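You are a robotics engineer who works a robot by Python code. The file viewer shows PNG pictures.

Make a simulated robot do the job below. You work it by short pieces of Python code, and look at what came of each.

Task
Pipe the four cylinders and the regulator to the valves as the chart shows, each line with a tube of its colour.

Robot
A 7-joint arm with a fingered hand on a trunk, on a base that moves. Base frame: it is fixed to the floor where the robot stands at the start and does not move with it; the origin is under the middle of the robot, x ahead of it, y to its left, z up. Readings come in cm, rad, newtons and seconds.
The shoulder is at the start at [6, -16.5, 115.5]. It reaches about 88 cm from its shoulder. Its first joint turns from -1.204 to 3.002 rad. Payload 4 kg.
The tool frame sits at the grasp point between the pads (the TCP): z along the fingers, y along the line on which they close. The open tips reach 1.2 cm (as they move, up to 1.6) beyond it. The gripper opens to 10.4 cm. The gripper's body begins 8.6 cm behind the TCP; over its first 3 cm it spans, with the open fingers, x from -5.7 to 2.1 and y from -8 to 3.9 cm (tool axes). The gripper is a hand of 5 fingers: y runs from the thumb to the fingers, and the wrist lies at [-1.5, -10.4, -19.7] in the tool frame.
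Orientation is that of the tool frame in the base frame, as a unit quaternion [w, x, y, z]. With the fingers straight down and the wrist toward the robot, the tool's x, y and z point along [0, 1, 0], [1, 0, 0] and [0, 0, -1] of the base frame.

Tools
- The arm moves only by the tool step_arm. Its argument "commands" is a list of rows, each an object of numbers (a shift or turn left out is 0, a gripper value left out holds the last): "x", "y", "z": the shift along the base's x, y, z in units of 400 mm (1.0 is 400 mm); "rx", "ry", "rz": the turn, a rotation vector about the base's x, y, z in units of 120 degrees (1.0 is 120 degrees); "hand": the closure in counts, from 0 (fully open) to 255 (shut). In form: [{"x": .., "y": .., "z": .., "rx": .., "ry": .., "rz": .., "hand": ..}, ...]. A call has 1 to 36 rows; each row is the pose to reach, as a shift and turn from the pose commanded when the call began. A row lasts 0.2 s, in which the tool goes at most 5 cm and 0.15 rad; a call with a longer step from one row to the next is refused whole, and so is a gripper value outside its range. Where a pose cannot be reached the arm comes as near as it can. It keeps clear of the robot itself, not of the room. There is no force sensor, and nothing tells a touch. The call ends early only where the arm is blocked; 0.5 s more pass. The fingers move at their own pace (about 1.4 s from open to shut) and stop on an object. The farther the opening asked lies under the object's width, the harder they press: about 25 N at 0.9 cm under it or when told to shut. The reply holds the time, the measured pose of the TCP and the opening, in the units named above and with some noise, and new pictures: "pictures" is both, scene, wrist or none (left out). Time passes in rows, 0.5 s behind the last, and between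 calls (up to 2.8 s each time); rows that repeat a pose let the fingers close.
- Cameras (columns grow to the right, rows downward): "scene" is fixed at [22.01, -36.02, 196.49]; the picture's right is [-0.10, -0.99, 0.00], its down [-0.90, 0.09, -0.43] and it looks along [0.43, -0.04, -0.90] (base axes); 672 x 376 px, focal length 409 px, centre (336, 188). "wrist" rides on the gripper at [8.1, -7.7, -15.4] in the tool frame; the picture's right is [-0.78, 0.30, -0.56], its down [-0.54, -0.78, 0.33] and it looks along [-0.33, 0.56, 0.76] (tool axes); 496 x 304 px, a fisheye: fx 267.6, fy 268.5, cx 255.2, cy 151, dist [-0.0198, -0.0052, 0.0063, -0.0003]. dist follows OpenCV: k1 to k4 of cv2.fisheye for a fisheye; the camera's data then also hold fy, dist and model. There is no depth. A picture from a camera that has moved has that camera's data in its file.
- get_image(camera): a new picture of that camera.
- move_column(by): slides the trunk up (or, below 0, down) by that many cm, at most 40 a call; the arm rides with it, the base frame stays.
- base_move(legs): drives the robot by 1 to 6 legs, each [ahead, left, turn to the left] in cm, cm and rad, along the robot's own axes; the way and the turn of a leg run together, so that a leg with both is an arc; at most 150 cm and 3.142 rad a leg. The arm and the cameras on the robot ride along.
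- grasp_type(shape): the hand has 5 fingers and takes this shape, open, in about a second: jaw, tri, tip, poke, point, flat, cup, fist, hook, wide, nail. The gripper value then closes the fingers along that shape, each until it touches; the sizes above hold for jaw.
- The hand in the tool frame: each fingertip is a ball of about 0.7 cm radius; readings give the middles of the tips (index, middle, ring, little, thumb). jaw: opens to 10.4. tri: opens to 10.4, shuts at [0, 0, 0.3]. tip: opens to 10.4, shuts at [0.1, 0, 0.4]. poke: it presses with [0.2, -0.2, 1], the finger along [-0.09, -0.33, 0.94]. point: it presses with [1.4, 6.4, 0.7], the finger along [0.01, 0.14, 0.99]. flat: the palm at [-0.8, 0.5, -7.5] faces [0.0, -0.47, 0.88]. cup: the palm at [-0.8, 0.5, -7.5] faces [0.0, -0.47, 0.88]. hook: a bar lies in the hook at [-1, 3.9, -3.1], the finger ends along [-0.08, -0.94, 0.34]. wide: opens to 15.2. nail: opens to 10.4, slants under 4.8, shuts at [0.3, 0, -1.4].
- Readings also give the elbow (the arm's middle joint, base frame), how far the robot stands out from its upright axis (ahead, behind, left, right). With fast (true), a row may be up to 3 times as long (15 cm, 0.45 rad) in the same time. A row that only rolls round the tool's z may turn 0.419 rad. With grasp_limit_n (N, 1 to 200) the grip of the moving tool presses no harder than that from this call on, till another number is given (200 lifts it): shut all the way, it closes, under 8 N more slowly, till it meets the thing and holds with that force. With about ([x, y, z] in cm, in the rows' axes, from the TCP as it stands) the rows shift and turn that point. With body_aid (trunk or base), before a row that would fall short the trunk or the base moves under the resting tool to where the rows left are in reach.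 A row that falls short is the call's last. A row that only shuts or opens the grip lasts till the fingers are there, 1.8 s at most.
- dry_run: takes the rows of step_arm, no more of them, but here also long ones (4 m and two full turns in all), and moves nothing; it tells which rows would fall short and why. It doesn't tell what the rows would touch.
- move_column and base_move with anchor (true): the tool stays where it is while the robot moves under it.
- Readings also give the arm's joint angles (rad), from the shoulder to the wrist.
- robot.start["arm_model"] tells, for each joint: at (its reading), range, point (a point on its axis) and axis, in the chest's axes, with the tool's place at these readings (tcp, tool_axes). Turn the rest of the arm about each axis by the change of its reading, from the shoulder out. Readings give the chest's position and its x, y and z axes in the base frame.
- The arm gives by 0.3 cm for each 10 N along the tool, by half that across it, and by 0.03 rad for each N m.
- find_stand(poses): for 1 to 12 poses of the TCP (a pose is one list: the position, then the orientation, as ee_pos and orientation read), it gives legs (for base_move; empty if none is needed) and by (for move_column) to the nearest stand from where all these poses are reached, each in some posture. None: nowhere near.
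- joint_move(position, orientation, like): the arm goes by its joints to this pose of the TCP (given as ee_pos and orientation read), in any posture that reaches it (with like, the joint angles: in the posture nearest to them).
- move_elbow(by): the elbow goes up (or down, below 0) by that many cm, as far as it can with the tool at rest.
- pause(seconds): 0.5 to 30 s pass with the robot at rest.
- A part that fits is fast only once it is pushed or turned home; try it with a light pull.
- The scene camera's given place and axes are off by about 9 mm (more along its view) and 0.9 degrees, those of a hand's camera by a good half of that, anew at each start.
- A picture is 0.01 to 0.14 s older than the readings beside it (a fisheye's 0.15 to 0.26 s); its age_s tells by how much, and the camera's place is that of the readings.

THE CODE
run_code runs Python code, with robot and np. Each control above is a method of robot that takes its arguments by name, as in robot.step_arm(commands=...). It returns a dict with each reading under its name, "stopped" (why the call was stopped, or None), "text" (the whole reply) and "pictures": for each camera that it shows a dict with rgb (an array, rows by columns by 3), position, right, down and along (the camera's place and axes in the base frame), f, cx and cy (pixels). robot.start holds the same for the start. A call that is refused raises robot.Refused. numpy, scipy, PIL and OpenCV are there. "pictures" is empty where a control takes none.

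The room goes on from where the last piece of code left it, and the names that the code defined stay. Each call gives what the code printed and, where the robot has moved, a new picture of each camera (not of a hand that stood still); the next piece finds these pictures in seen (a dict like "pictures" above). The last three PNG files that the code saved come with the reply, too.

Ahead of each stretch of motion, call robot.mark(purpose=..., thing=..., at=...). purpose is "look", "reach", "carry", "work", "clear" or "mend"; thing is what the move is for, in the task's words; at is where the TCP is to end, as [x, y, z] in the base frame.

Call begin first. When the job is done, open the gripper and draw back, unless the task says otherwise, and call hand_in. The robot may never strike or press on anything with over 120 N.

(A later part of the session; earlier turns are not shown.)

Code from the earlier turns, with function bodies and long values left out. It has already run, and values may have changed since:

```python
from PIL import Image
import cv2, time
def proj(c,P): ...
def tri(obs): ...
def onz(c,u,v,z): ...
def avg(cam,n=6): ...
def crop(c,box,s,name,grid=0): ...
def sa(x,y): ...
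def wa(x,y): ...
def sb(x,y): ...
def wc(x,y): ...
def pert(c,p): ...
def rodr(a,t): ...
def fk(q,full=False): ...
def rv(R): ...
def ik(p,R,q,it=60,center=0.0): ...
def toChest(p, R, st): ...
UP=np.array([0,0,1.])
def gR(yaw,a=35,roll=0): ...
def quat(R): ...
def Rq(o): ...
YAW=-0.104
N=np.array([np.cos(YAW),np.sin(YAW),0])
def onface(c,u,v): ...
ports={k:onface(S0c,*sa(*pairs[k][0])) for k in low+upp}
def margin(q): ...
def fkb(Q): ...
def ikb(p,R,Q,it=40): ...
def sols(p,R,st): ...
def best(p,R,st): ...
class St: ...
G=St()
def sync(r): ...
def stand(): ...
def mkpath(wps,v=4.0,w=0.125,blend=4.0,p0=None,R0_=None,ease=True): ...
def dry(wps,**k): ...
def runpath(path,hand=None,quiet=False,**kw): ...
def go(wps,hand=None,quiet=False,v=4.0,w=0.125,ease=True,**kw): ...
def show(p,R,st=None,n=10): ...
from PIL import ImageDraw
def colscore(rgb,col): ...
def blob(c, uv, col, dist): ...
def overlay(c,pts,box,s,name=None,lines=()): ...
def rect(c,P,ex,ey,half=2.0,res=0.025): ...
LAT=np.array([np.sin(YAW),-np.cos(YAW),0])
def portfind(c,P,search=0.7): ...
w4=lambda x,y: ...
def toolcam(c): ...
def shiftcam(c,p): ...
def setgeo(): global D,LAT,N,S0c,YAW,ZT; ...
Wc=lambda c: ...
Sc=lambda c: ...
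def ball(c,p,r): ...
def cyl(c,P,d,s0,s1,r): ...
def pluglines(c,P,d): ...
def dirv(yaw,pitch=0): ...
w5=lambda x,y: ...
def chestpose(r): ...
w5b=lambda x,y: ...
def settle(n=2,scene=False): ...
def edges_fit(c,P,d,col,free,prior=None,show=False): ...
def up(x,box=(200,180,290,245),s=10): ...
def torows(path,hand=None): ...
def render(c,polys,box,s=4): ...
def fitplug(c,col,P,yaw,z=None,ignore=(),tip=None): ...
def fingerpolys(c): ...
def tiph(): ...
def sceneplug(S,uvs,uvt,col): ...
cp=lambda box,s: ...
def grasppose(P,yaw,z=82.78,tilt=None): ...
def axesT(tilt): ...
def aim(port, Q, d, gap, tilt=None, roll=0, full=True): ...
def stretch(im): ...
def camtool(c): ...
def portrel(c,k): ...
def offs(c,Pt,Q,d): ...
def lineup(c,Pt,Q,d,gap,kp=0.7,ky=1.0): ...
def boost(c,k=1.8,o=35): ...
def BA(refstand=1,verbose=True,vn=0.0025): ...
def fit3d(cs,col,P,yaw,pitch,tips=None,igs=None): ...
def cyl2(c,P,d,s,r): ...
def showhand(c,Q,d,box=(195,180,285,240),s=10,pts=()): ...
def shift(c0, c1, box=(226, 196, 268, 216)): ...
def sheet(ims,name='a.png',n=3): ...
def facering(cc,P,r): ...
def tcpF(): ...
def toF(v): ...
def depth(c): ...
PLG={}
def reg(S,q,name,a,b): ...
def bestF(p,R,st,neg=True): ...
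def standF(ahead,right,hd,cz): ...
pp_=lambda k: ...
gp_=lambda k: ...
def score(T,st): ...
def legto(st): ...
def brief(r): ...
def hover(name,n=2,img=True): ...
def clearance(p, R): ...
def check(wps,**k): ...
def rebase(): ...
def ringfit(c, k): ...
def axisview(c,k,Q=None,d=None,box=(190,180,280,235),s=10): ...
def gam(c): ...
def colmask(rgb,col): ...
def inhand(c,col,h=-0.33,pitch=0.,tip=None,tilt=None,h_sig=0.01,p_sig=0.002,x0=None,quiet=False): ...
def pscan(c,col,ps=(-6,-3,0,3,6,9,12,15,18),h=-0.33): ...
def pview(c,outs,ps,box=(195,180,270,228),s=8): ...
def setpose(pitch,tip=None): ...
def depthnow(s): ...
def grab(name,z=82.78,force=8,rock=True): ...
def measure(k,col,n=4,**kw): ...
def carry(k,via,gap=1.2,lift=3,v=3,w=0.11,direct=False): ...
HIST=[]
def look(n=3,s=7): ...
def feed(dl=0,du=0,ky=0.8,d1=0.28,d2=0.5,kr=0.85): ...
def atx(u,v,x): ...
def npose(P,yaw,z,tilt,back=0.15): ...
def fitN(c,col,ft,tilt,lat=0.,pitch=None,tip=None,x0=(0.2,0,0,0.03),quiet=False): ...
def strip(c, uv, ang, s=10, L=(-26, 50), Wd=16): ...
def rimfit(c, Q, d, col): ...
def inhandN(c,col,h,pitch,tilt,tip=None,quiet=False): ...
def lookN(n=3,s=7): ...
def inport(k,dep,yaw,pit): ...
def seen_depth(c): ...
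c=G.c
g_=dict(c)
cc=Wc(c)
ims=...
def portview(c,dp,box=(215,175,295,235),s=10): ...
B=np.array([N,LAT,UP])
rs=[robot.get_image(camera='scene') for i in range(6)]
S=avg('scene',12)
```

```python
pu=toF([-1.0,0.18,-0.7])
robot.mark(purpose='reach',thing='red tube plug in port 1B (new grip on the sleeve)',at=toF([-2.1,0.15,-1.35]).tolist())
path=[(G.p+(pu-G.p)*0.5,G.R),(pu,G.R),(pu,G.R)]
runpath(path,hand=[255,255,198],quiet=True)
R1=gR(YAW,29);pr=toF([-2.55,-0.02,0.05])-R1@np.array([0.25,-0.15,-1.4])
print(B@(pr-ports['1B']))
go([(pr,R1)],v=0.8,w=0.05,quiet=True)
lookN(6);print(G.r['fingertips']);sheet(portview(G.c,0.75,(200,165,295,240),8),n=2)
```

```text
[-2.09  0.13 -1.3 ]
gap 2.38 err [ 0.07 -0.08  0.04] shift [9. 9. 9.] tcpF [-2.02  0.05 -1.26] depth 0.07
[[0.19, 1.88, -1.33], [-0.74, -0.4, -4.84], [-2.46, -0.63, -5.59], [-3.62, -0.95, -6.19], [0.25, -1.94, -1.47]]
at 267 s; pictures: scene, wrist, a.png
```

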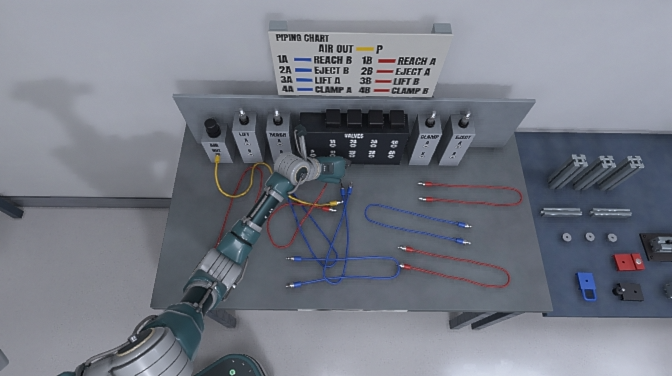

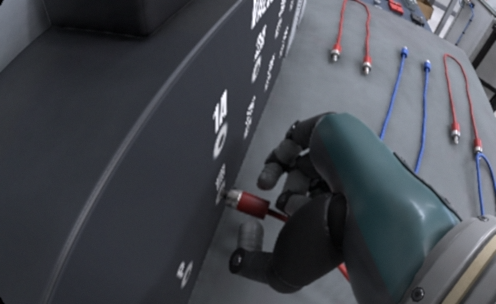

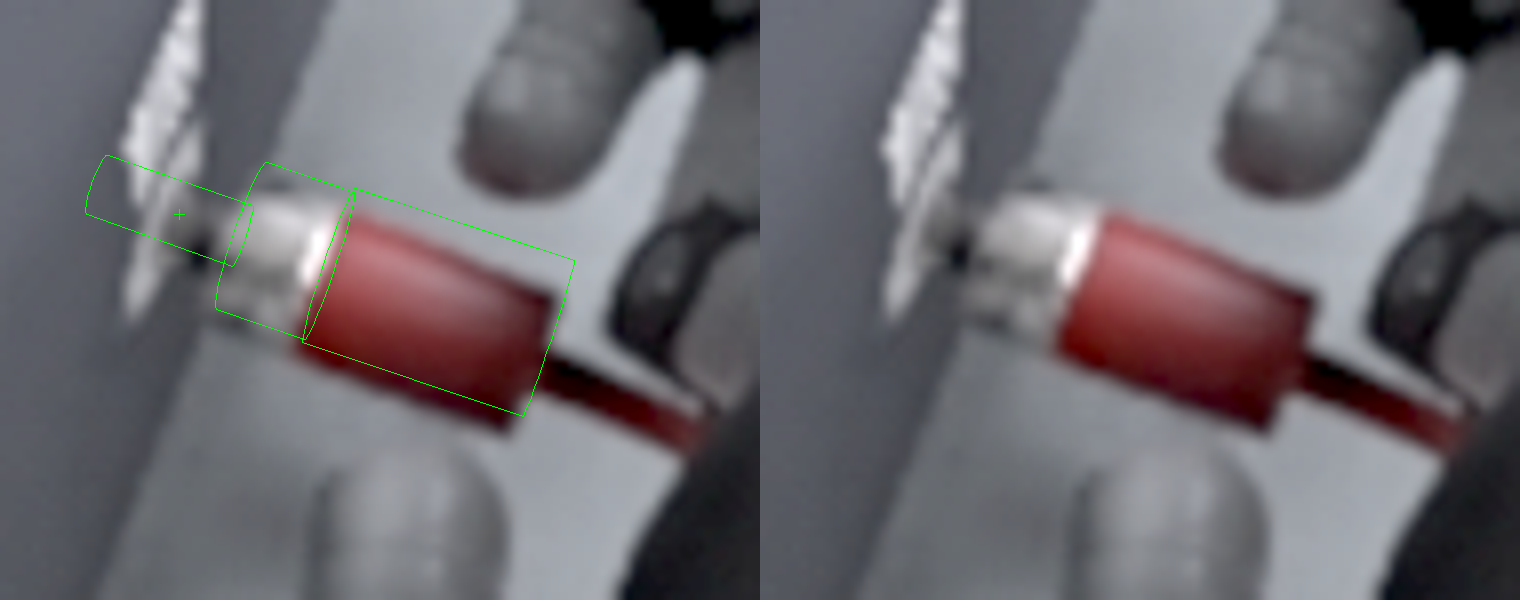

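```python
robot.mark(purpose='work',thing='press red tube plug home in port 1B',at=toF([-1.4,0.1,-1.2]).tolist())
G.r=robot.step_arm(commands=torows([(G.p,G.R)]*2,[255]*2),grasp_limit_n=24)
BX=(234,194,274,214);G.c0=settle(2);print(G.r['finger_gap'],G.r['fingertips']);ims=[portview(G.c0,0.8,(200,165,295,240),8)[0]]
for st in(0.45,0.45):
    go([(G.p+st*N,G.R)],v=0.25,quiet=True,ease=False);lookN(4);ims.append(portview(G.c,1.32,(200,165,295,240),8)[0])
    if G.e[0]<-0.6 or abs(G.s[0])>5:break
print(G.r['fingertips']);sheet(ims,n=2)
```

```text
0.6 [[0.3, 0.99, -1.27], [-0.81, -0.34, -5.85], [-2.53, -0.48, -6.46], [-3.68, -0.58, -7.05], [0.17, -1.25, -1.56]]
gap 0.61 err [-0.32  0.03  0.19] shift [ 1.34  0.39 -0.72] tcpF [-1.96  0.16 -1.11] depth 0.68
gap 0.61 err [-0.54  0.06 -0.04] shift [ 2.76  0.61 -0.77] tcpF [-1.73  0.19 -1.34] depth 0.79
[[0.46, 0.94, -1.27], [-0.81, -0.34, -5.85], [-2.53, -0.48, -6.46], [-3.68, -0.58, -7.05], [0.1, -1.3, -1.63]]
at 273 s; pictures: scene, wrist, a.png
```

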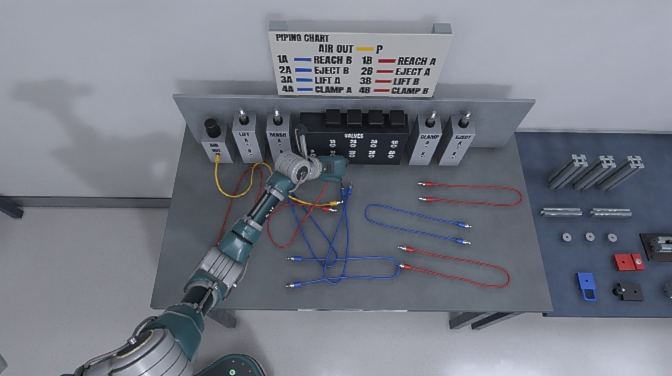

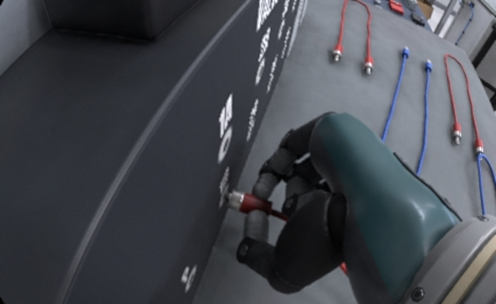

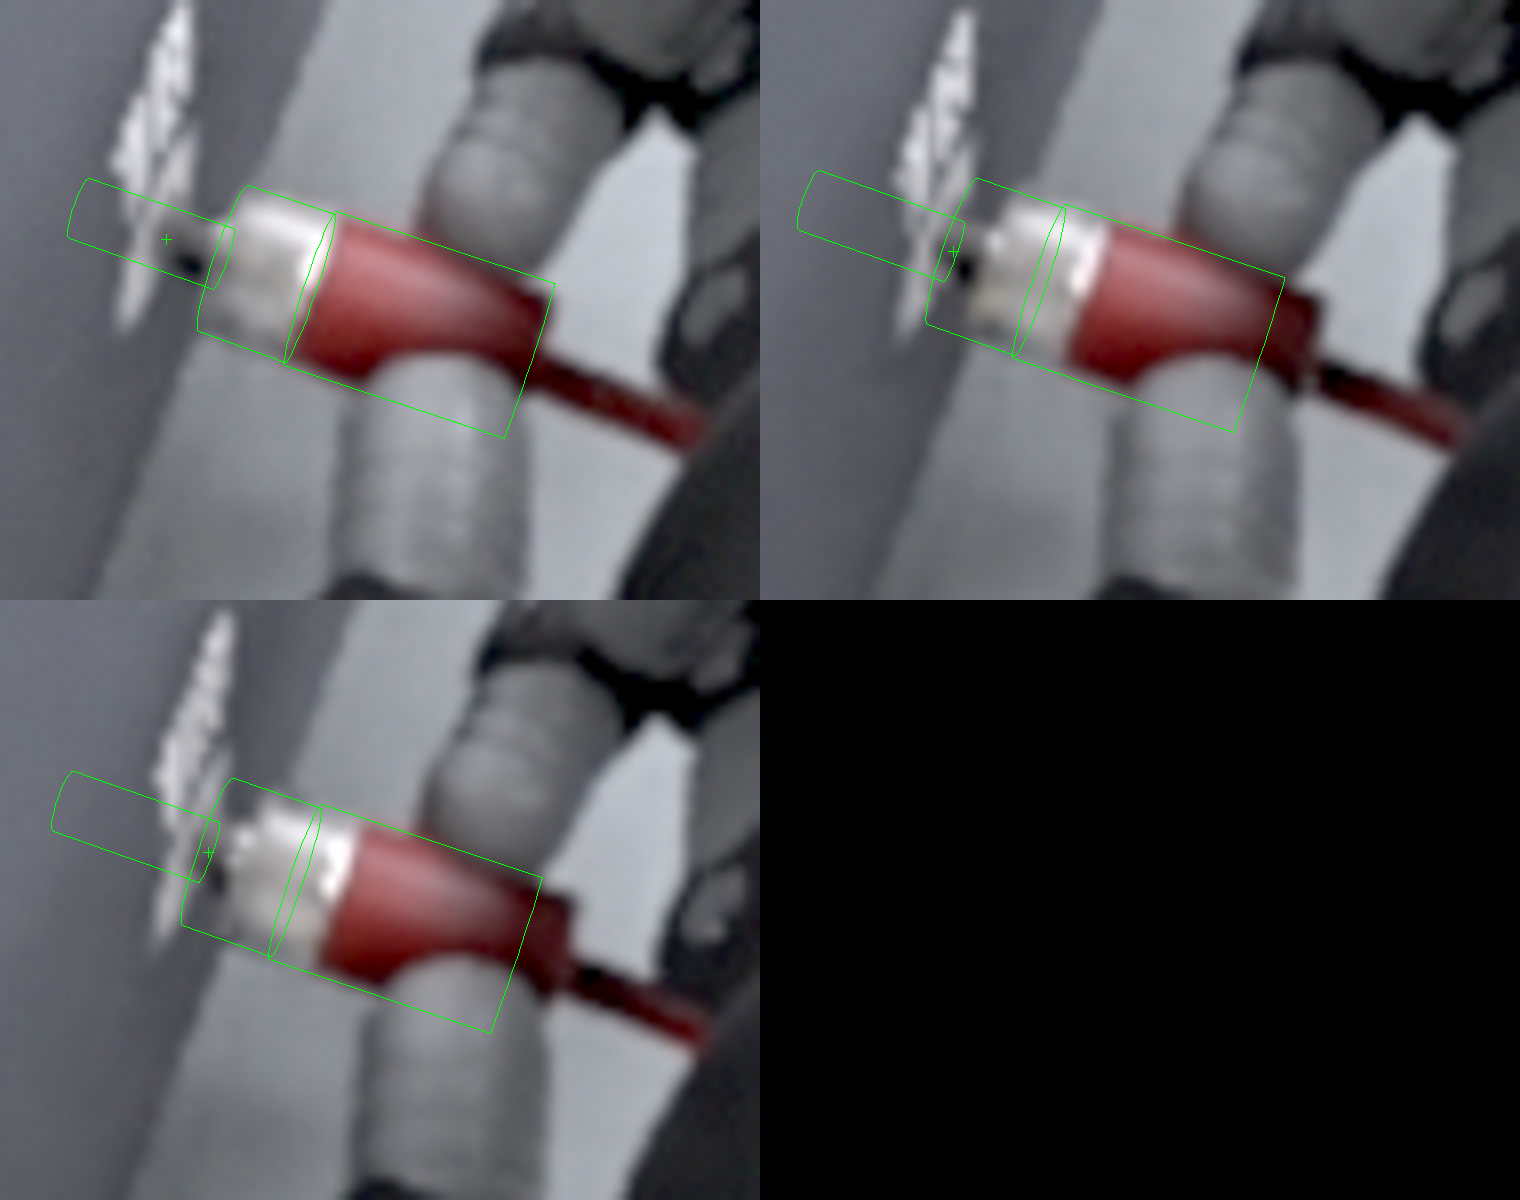

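```python
ims=[]
for st,u in((0.35,0.1),(0.3,0)):
    go([(G.p+st*N+u*UP,G.R)],v=0.25,quiet=True,ease=False);lookN(4);ims.append(portview(G.c,1.32,(200,165,295,240),8)[0])
    if G.e[0]<-0.75 or abs(G.s[0])>7 or depthnow(G.s)>1.15:break
print(G.r['fingertips']);sheet(ims,n=2)
```

```text
gap 0.61 err [-0.61  0.13 -0.14] shift [3.61 0.82 0.26] tcpF [-1.45  0.26 -1.34] depth 1.01
gap 0.61 err [-0.65  0.1  -0.12] shift [3.5  0.79 0.12] tcpF [-1.19  0.23 -1.32] depth 1.29
[[0.34, 0.89, -1.33], [-0.81, -0.34, -5.85], [-2.53, -0.48, -6.46], [-3.72, -0.52, -6.99], [0.11, -1.21, -1.57]]
at 276 s; pictures: scene, wrist, a.png
```

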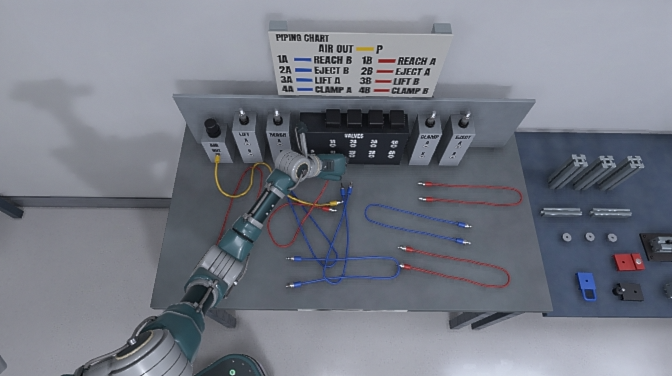

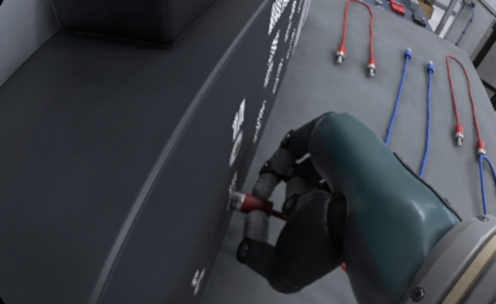

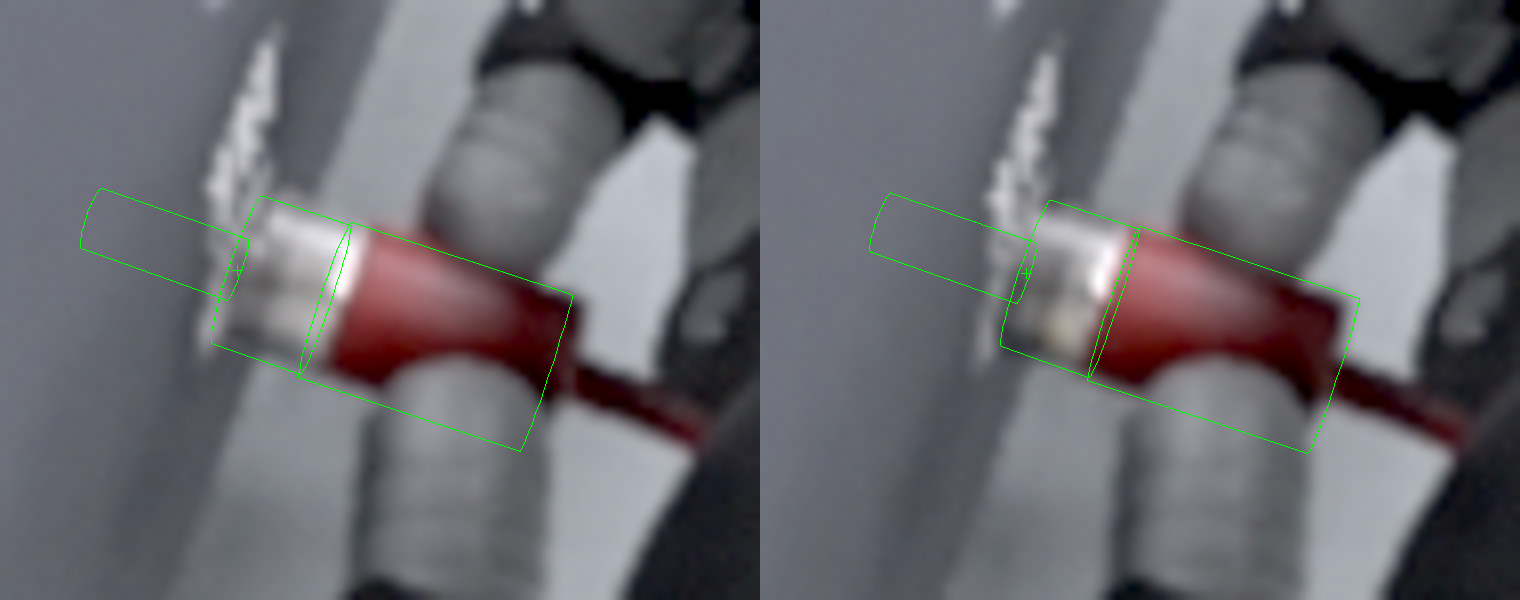

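```python
def camF(c): return B@(Wc(c)['position']-ports[G.k])
def plugpos(c,s): return round(float(camF(c)[0]-s[0]/15),2)   # moves with the plug, along the port's axis
a0=plugpos(G.c,G.s);ims=[]
go([(G.p+0.2*N,G.R)],v=0.25,quiet=True,ease=False);lookN(5);ims.append(portview(G.c,1.44,(200,165,295,240),8)[0]);a1=plugpos(G.c,G.s);print(a0,a1)
if a1-a0<0.1:
    robot.mark(purpose='work',thing='light pull on red tube plug in port 1B',at=toF([-1.5,0.1,-1.3]).tolist())
    go([(G.p-1.25*N,G.R)],v=0.5,quiet=True,ease=False);lookN(5);ims.append(portview(G.c,1.44,(200,165,295,240),8)[0]);print(plugpos(G.c,G.s))
sheet(ims,n=2)
```

```text
gap 0.65 err [-0.85  0.04  0.05] shift [4.64 1.07 0.12] tcpF [-1.19  0.17 -1.15] depth 1.21
-2.02 -2.02
gap 0.61 err [ 0.17 -0.02 -0.  ] shift [1.8  0.29 1.25] tcpF [-1.42  0.11 -1.2 ] depth 1.18
-2.16
at 280 s; pictures: scene, wrist, a.png
```

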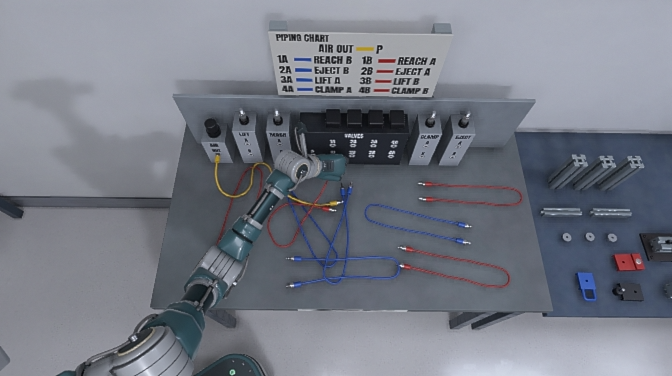

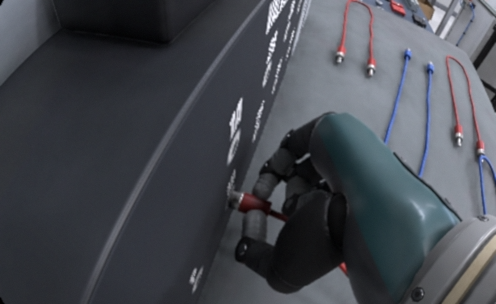

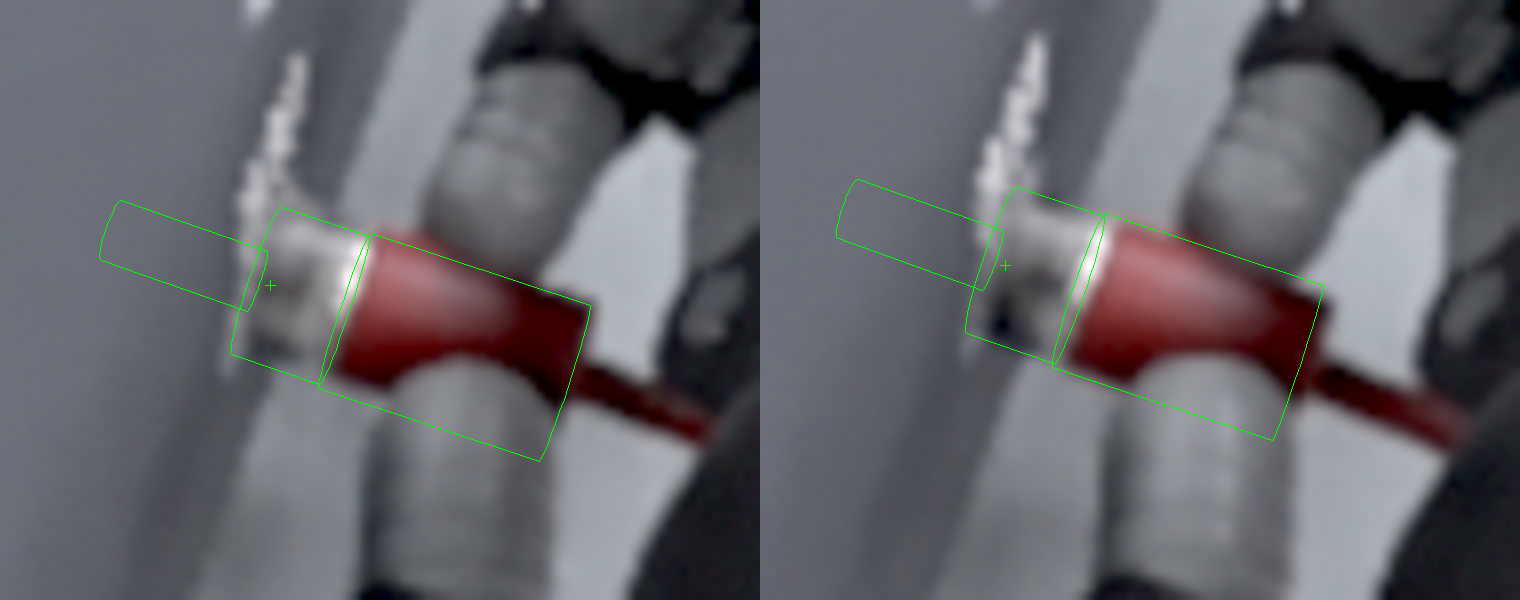

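```python
ZP=82.7;DONE={'AIR':'Y','1B':'R'}
S=avg('scene',16)
def topview(S,x=(42,92),y=(12,-100),s=12,z=82.5,name='a.png',marks=()):
    c=Sc(S);xs=np.arange(x[1],x[0],-1/s);ys=np.arange(y[0],y[1],-1/s);Y,X=np.meshgrid(ys,xs)
    uv=proj(c,np.c_[X.ravel(),Y.ravel(),np.full(X.size,z)]).astype(np.float32)
    im=cv2.remap(boost(S,1.7,25)['rgb'],uv[:,0].reshape(X.shape),uv[:,1].reshape(X.shape),cv2.INTER_CUBIC)
    im=Image.fromarray(im);d=ImageDraw.Draw(im);T=lambda p:((y[0]-p[1])*s,(x[1]-p[0])*s)
    for gx in range(int(np.ceil(x[0]/10)*10),int(x[1])+1,10):d.line([T((gx,y[0])),T((gx,y[0]-0.8))],fill=(255,255,0));d.text(T((gx,y[0]-1)),str(gx),fill=(255,255,0))
    for gy in range(int(np.ceil(y[1]/10)*10),int(y[0])+1,10):d.line([T((x[1],gy)),T((x[1]-0.8,gy))],fill=(255,255,0));d.text(T((x[1]-1,gy)),str(gy),fill=(255,255,0))
    for p,r in marks:
        a=T(p);d.ellipse([a[0]-r*s,a[1]-r*s,a[0]+r*s,a[1]+r*s],outline=(0,255,0))
    if name:im.save(name)
    return im
topview(S,s=14);topview(S,(58,88),(-15,-55),36,name='b.png')
```

```text
at 280 s; pictures: a.png, b.png
```

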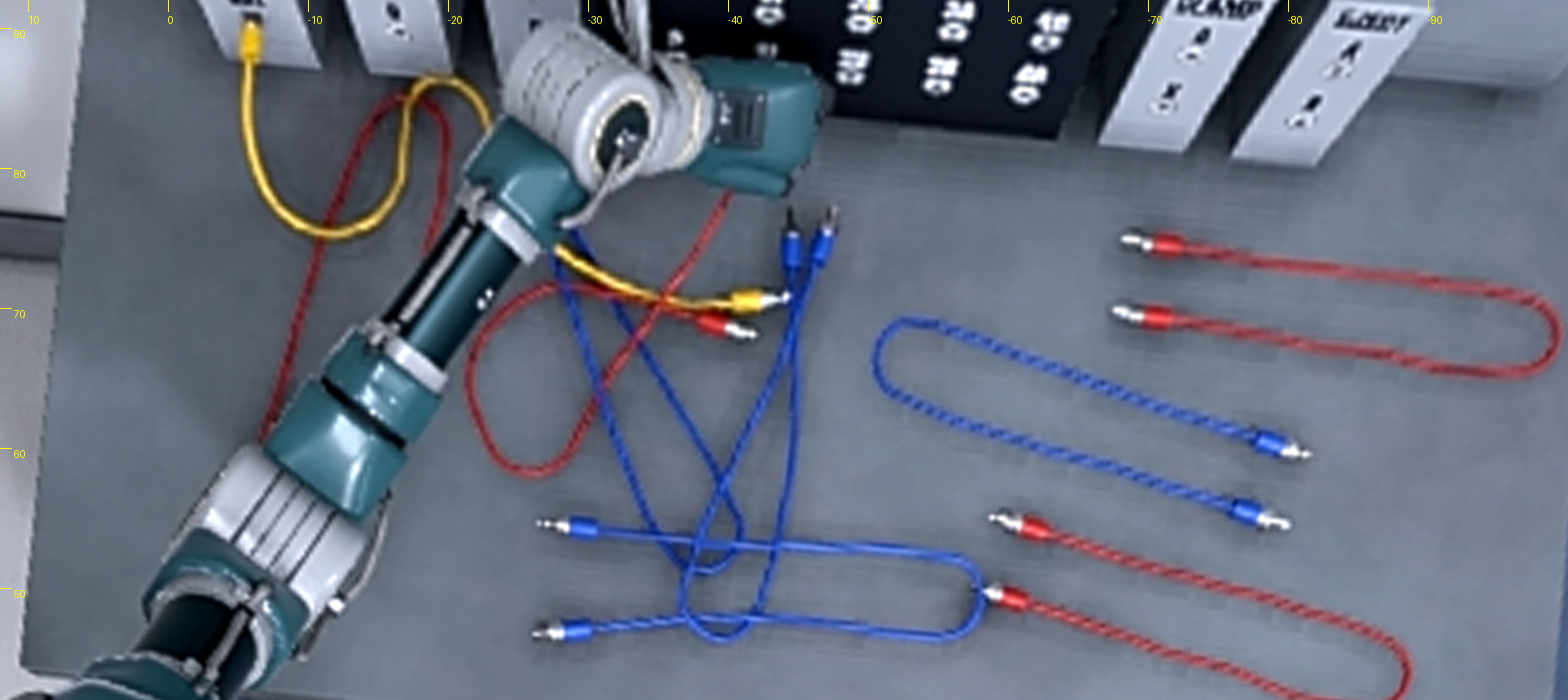

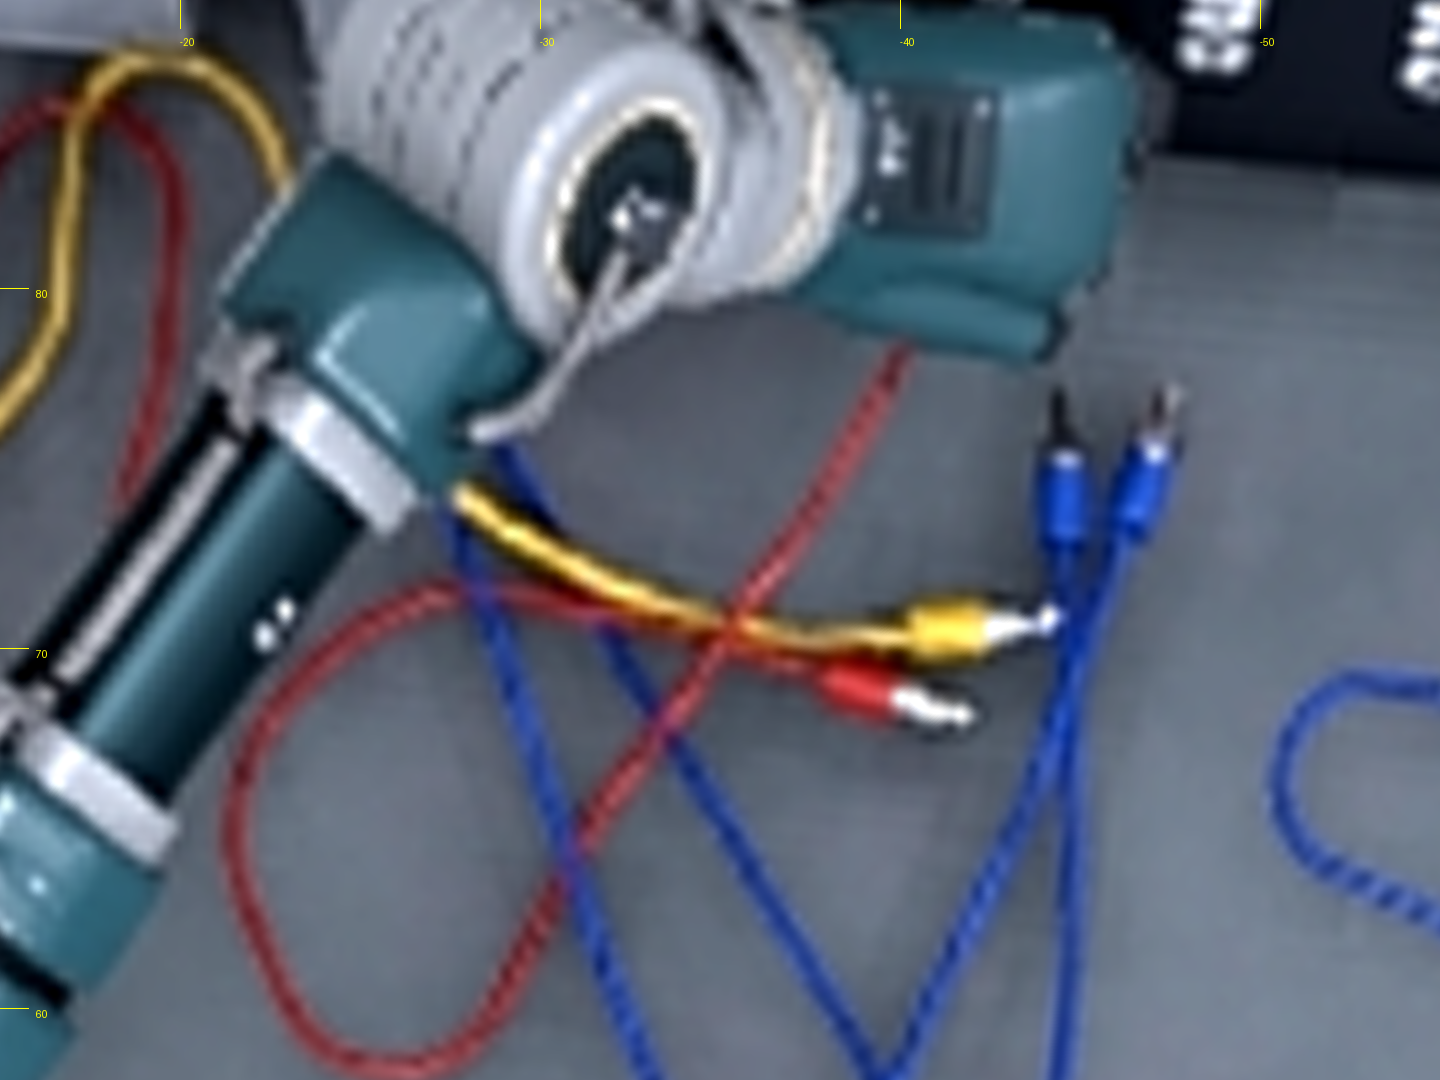

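```python
def setplug(name,x,y,deg):PLG[name]=(np.array([x,y,ZP]),np.radians(deg))
setplug('Y1',70.55,-41.2,-85);setplug('R2a',68.95,-38.8,-102);setplug('B2a',74.2,-44.5,3);setplug('B2b',74.2,-46.6,-15)
ph,Rh=npose(PLG['Y1'][0]+1.15*dirv(PLG['Y1'][1]),np.radians(-76),85.2,20,back=0)
p0=np.array(G.r['ee_pos'])
wp=[(p0+[0,0,2.2]-1.2*N,G.R,1.5),((p0+ph)/2+[-3,0,5],gR(np.radians(-30),27),3),(ph,Rh,2.5)]
pg,Rg=npose(PLG['Y1'][0]+1.15*dirv(PLG['Y1'][1]),np.radians(-76),83.0,18,back=0)
if check(wp+[(pg,Rg)]):
    robot.mark(purpose='clear',thing='red tube plug in port 1B',at=wp[0][0].tolist())
    runpath([(p0,G.R)],hand=[200],quiet=True)
    robot.mark(purpose='reach',thing='yellow tube plug for P',at=pg.tolist())
    go(wp)
    c=settle(4);G.c=c;cc=Wc(c);ls=[]
    for nm in('Y1','R2a'):
        P,yw=fitplug(cc,nm[0],*PLG[nm],ZP);print(nm,P,np.degrees(yw));ls+=pluglines(cc,P,dirv(yw))
    overlay(gam(c),[],(170,120,340,280),7,'a.png',ls)
    S=avg('scene',8);topview(S,(58,92),(-15,-55),28,name='b.png')
```

```text
14 rows, clearance 1.2 every row is in reach
t 284.0 pos [70.64, -42.52, 83.87] gap 2.28 stopped None q [0.815, 0.475, 1.211, 0.836, -1.323, -1.707, 2.274] elbow [53.26, -12.16, 104.04] chestz 123.58
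  err [-0.01  0.16  0.09] 0.011
Y1 [ 70.2  -41.21  82.7 ] -91.63440541446937
R2a [ 70.13 -40.61  82.7 ] -66.78034465807603
at 285 s; pictures: scene, wrist, a.png, b.png
```

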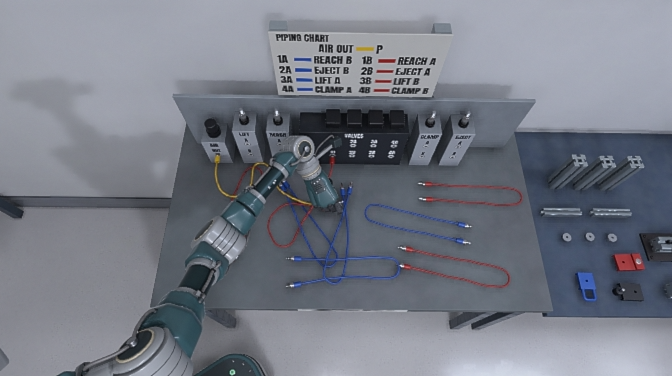

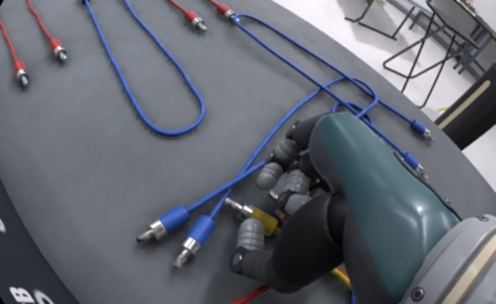

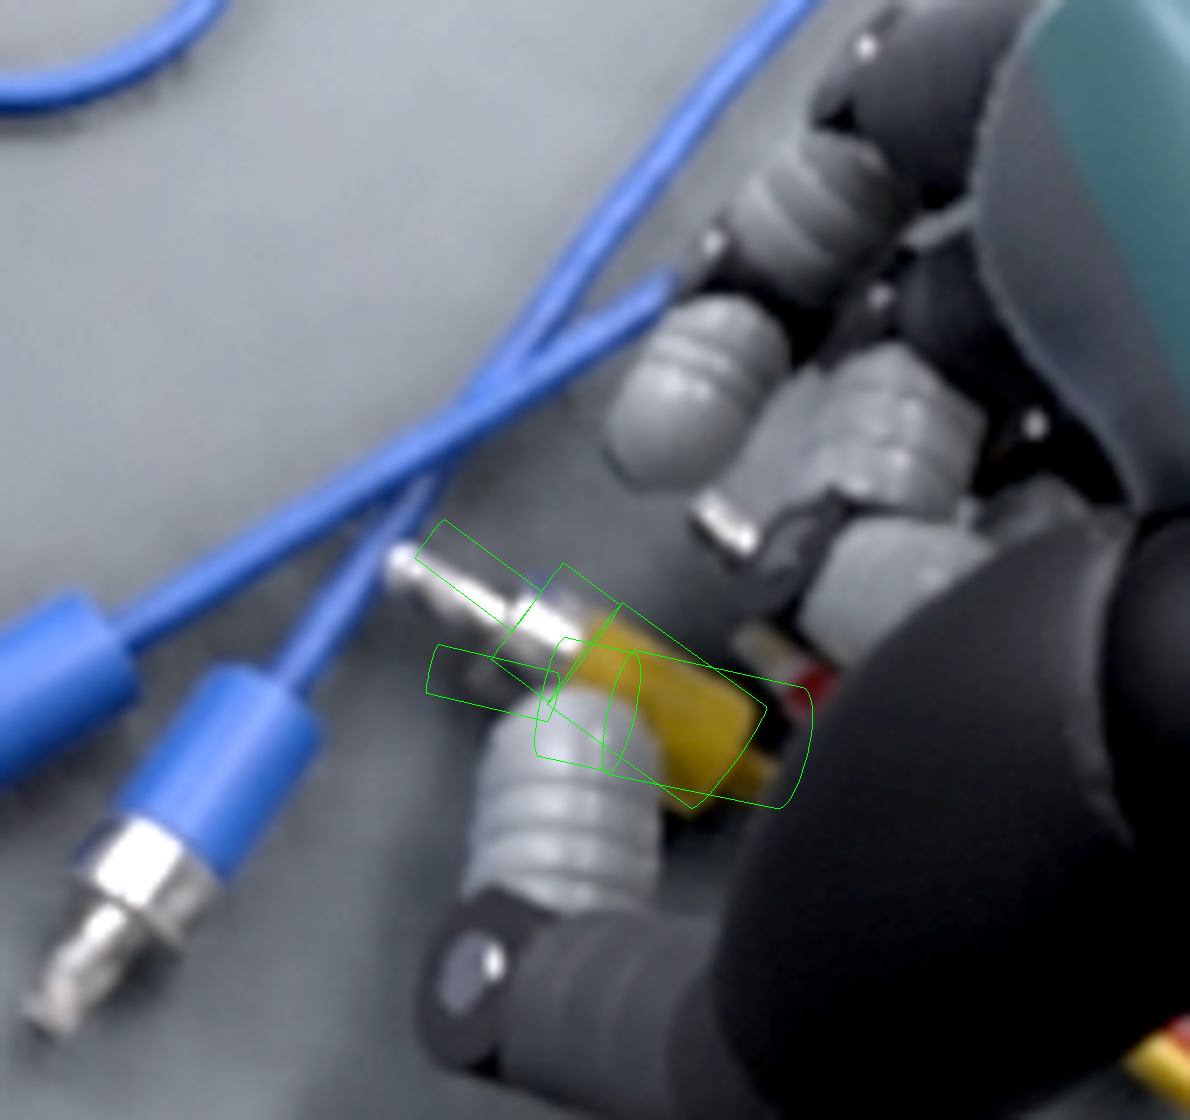

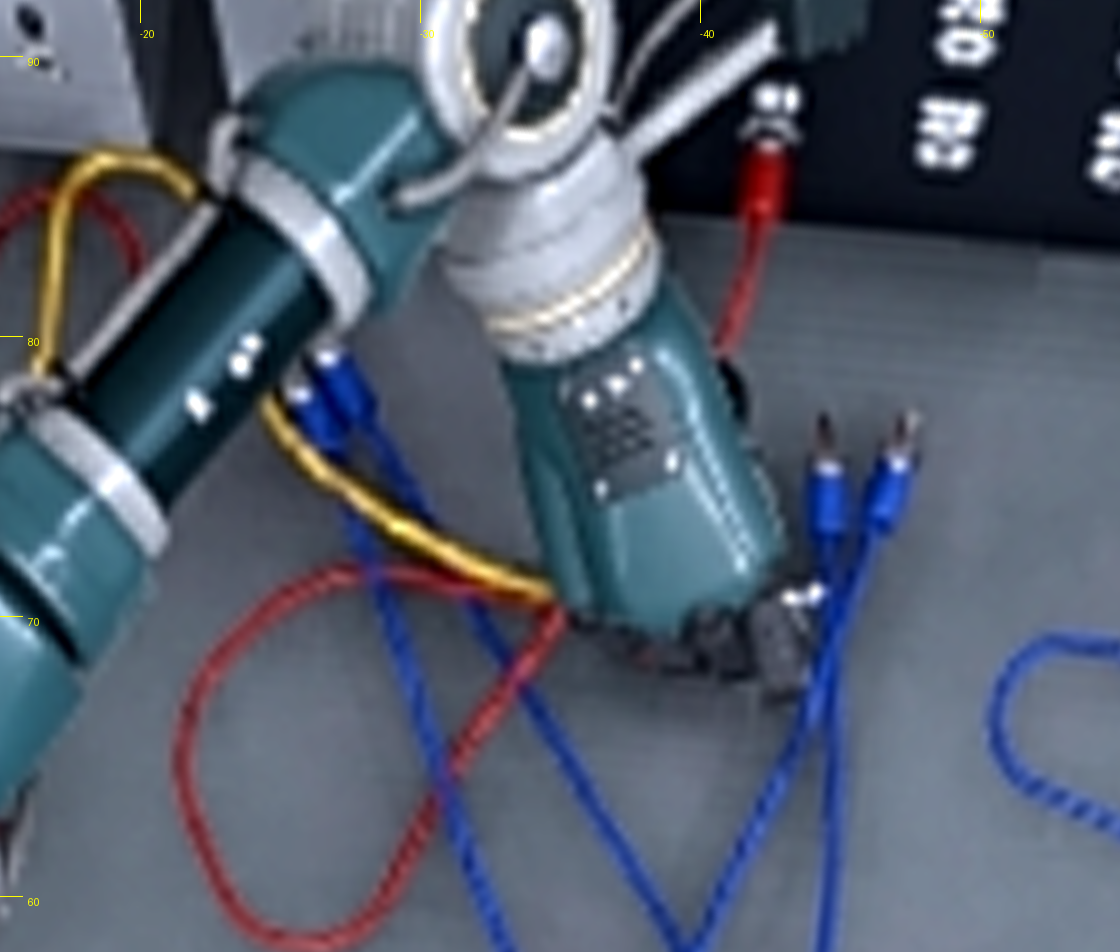

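```python
q=cp((170,120),7);cc=Wc(G.c);tc=Wc(toolcam(G.c))
for nm,uv,x in [('index DIP',(712,242),0.95),('index PIP',(865,45),1.15),('mid PIP',(880,297),-0.1),('mid DIP',(785,560),-0.05),('ring PIP',(1035,425),-1.8),('thumb IP',(480,975),1.05)]:print(nm,atx(*q(*uv),x))
T=onz(cc,*q(390,557),ZP);PLG['Y1']=fitplug(cc,'Y',np.array([70.3,-41.2,ZP]),np.radians(-87),ZP,ignore=[ball(tc,np.array(G.r['fingertips'][4]),.9)],tip=q(390,557));print('Y1',PLG['Y1'][0],np.degrees(PLG['Y1'][1]),T)
print('R2a tip',onz(cc,*q(700,505),ZP),'rim',onz(cc,*q(815,675),ZP+0.3))
print('B2 tubes',[onz(cc,*q(*u),z) for u,z in(((290,680),82.65),((410,515),82.4),((520,350),82.3),((660,290),82.5),((430,440),82.75))])
for nm,a,b in(('B2a',(215,780),(45,1025)),):
    A=onz(cc,*q(*a),ZP);Bq=onz(cc,*q(*b),ZP);PLG[nm]=fitplug(cc,'B',A,np.arctan2(*(Bq-A)[[1,0]]),ZP,tip=q(*b));print(nm,PLG[nm])
print(G.r['fingertips'])
```

```text
index DIP [ 0.95  3.37 -2.25]
index PIP [ 1.15  4.77 -4.33]
mid PIP [-0.1   2.78 -3.82]
mid DIP [-0.05 -0.02 -3.57]
ring PIP [-1.8   2.16 -4.41]
thumb IP [ 1.05 -4.29 -2.83]
Y1 [ 70.35 -41.4   82.7 ] -86.0777672315853 [ 70.56 -44.51  82.7 ]
R2a tip [ 67.85 -42.03  82.7 ] rim [ 68.96 -39.94  83.  ]
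B2 tubes [array([ 72.35, -44.58,  82.65]), array([ 69.89, -44.64,  82.4 ]), array([ 67.3 , -44.79,  82.3 ]), array([ 65.61, -43.86,  82.5 ]), array([ 69.16, -44.94,  82.75])]
B2a (array([ 73.68, -44.56,  82.7 ]), np.float64(0.03695219423664042))
[[0.21, 1.92, -1.25], [-0.85, -0.38, -4.79], [-2.58, -0.72, -5.5], [-3.64, -0.85, -6.19], [0.21, -1.81, -1.59]]
at 285 s; pictures: none, as the robot has not moved
```

```python
def caps(a,b,ra,rb,n=6):return [(np.array(a,float)+(np.array(b)-np.array(a))*t,ra+(rb-ra)*t) for t in np.linspace(0,1,n)]
def handmodel(w=1.9):
    o=w-1.9;H={}
    H['index']=caps([.2,1.87+o,-1.4],[.2,3.35+o,-2.25],.72,.85)+caps([.2,3.35+o,-2.25],[.3,4.77+o,-4.33],.85,.95)+caps([-.2,1.4+o,-.55],[.6,1.4+o,-.55],.12,.12,3)
    H['thumb']=caps([.2,-1.92-o,-1.5],[.15,-4.15-o,-2.8],.82,1.05)+caps([.15,-4.15-o,-2.8],[-.5,-4.8,-6.2],1.05,1.5)+caps([-.2,-1.45-o,-.6],[.6,-1.45-o,-.6],.12,.12,3)
    H['mid']=caps([-.9,0,-3.57],[-.95,2.6,-3.7],1.0,1.15);H['ring']=caps([-2.6,-.3,-4.25],[-2.6,2.2,-4.4],1.0,1.1);H['little']=caps([-3.9,-.3,-5],[-4.1,1.6,-4.9],.9,1.0)
    return H
def plugballs(name):
    P,yw=PLG[name];d=dirv(yw);return caps(P-.6*d,P+1.3*d,.72,.7,8)+caps(P+1.8*d,P+2.85*d,.27,.27,5)+caps(P-1.1*d,P-3.5*d-[0,0,.3],.23,.23,8)
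def tubeballs(pts):
    out=[]
    for a,b in zip(pts[:-1],pts[1:]):out+=caps(a,b,.23,.23,int(np.linalg.norm(np.array(a)-b)/.3)+2)
    return out
def foot(p,R,obs,w=1.9,lim=0.4):
    out=[]
    for part,bs in handmodel(w).items():
        Cw=np.array([p+R@b[0] for b in bs]);r=np.array([b[1] for b in bs])
        for nm,ob in obs.items():
            O=np.array([b[0] for b in ob]);ro=np.array([b[1] for b in ob]);dmin=(np.linalg.norm(Cw[:,None]-O[None],axis=2)-r[:,None]-ro[None]).min()
            if dmin<lim:out.append((round(float(dmin),2),part,nm))
        if part in('mid','ring','little') and (Cw[:,2]-r).min()-82.0<lim:out.append((round(float((Cw[:,2]-r).min()-82),2),part,'bench'))
    return sorted(out)
PLG['R2a']=(np.array([68.95,-39.1,ZP]),np.arctan2(-2.93,-1.1))
obs={n:plugballs(n) for n in('R2a','B2a','Y1')};obs['tubes']=tubeballs([[72.35,-44.58,82.6],[69.89,-44.64,82.4],[67.3,-44.79,82.3]])+tubeballs([[69.16,-44.94,82.75],[65.61,-43.86,82.5]])
P,yw=PLG['Y1']
for tl in(15,20):
  for yd in(-72,-78,-84):
    for f in(0.6,1.0,1.3):print(tl,yd,f,round(clearance(*npose(P+f*dirv(yw),np.radians(yd),83.05,tl,0)),1),foot(*npose(P+f*dirv(yw),np.radians(yd),83.05,tl,0),obs,lim=.3))
```

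```text
15 -72 0.6 1.9 [(0.06, 'index', 'R2a')]
15 -72 1.0 1.8 []
15 -72 1.3 1.8 [(0.28, 'index', 'tubes')]
15 -78 0.6 0.9 [(-0.15, 'index', 'R2a')]
15 -78 1.0 0.8 [(0.2, 'index', 'R2a')]
15 -78 1.3 0.8 []
15 -84 0.6 -0.0 [(-0.33, 'index', 'R2a')]
15 -84 1.0 -0.1 [(-0.01, 'index', 'R2a')]
15 -84 1.3 -0.2 [(0.26, 'index', 'R2a')]
20 -72 0.6 2.5 [(0.05, 'index', 'R2a'), (0.3, 'thumb', 'Y1')]
20 -72 1.0 2.4 []
20 -72 1.3 2.3 [(0.3, 'index', 'tubes')]
20 -78 0.6 1.3 [(-0.16, 'index', 'R2a'), (0.27, 'mid', 'R2a')]
20 -78 1.0 1.3 [(0.19, 'index', 'R2a'), (0.28, 'mid', 'Y1')]
20 -78 1.3 1.2 [(0.28, 'mid', 'Y1')]
20 -84 0.6 0.3 [(-0.34, 'index', 'R2a'), (0.25, 'mid', 'R2a')]
20 -84 1.0 0.2 [(-0.02, 'index', 'R2a'), (0.26, 'mid', 'Y1')]
20 -84 1.3 0.1 [(0.24, 'index', 'R2a'), (0.26, 'mid', 'Y1')]
at 285 s; pictures: none, as the robot has not moved
```

```python
def shut(F):
    G.r=robot.step_arm(commands=torows([(G.p,G.R)],[255]),grasp_limit_n=F)
def pinchF(): 
    ft=np.array(G.r['fingertips']);return np.array(G.r['ee_pos'])+Rq(G.r['orientation'])@(ft[0]+ft[4])/2
P,yw=PLG['Y1'];pg,Rg=npose(P+0.8*dirv(yw),np.radians(-73),82.95,20,0)
pl=npose(np.array([77.6,-34.6]),np.radians(-14),83.1,26,0)
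wp=[(pg+[0.3,0,4.2],Rg,1.5),npose(np.array([73.5,-37.5]),np.radians(-38),88.2,23,0)+(2.5,),npose(np.array([77.2,-34.8]),np.radians(-16),85.5,26,0)+(2.5,),pl+(1.2,)]
if check([(pg,Rg)]+wp,w=0.11):
    go([(pg-[0,0.1,0],Rg,1.0)],quiet=True);print('down',np.array(G.r['ee_pos'])-G.p,tiph())
    shut(5);c=settle(3);G.c=c;G.col='Y';print(G.r['finger_gap'],tiph(),G.r['fingertips'])
    overlay(gam(c),[],(200,140,330,270),7,'a.png')
```

```text
17 rows, clearance 1.7 every row is in reach
down [0.15 0.03 0.04] [82.83, 83.13]
0.87 [82.84, 83.02] [[0.28, 1.08, -1.28], [-0.88, -0.26, -5.33], [-2.52, -0.64, -6.1], [-3.58, -0.71, -6.72], [0.29, -1.34, -1.49]]
at 288 s; pictures: scene, wrist, a.png
```

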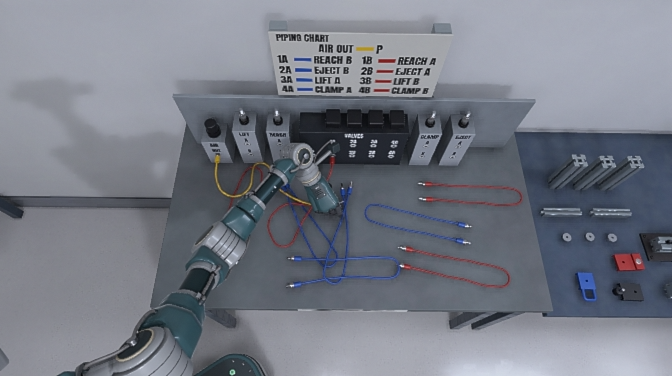

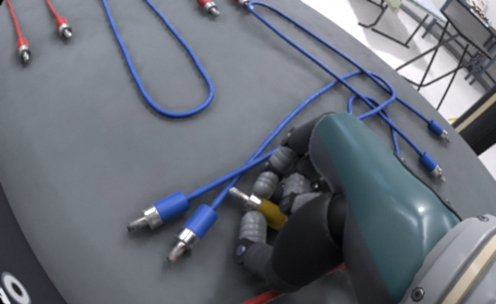

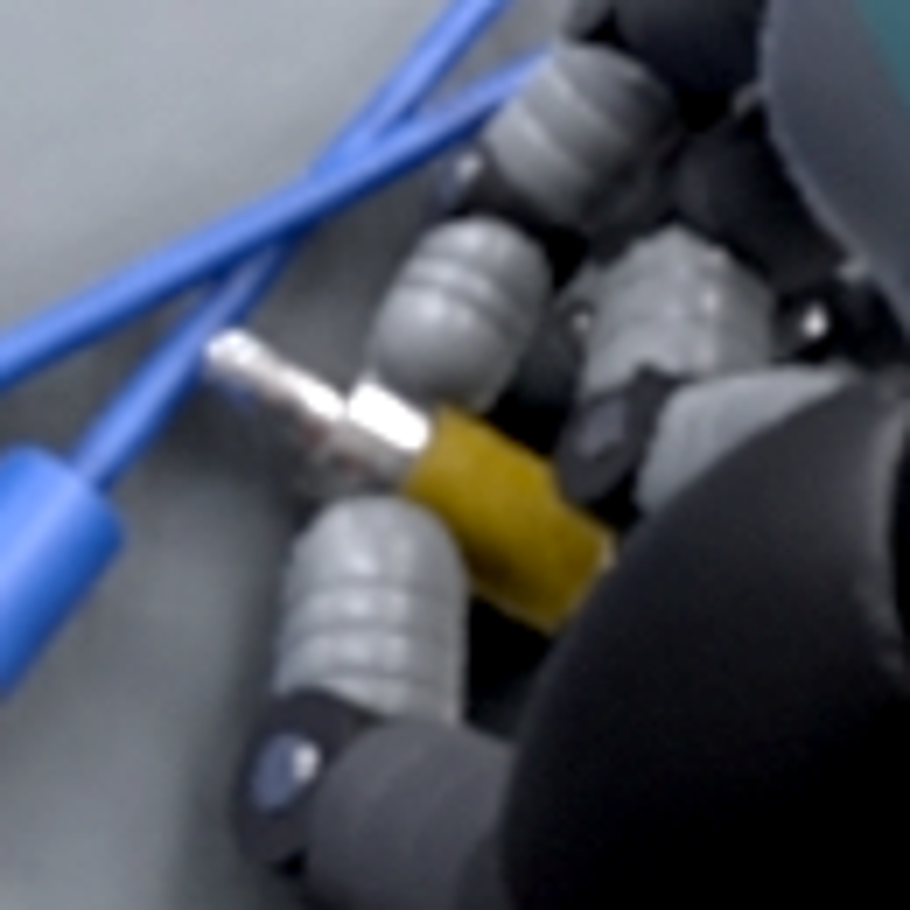

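```python
robot.mark(purpose='carry',thing='yellow tube plug, out of the crowd to before port P',at=pl[0].tolist())
cB=G.c
go(wp[:-1]+[(pl[0]-[0,0,0.1],pl[1],1.2)],w=0.11)
c=settle(3);G.c=c;print(G.r['finger_gap'],tiph(),G.r['fingertips'])
overlay(gam(c),[],(200,140,330,270),7,'a.png');S=avg('scene',8);topview(S,(58,92),(-15,-55),28,name='b.png')
```

```text
t 291.7 pos [77.84, -34.75, 81.73] gap 0.86 stopped None q [0.525, 0.119, 1.07, 1.401, -0.911, -1.15, 1.414] elbow [43.97, -4.05, 95.04] chestz 123.52
  err [-0.2   0.04  0.11] 0.011
0.82 [83.15, 83.18] [[0.48, 0.99, -1.32], [-0.88, -0.34, -5.74], [-2.48, -0.58, -6.38], [-3.56, -0.64, -6.9], [0.23, -1.25, -1.5]]
at 296 s; pictures: scene, wrist, a.png, b.png
```

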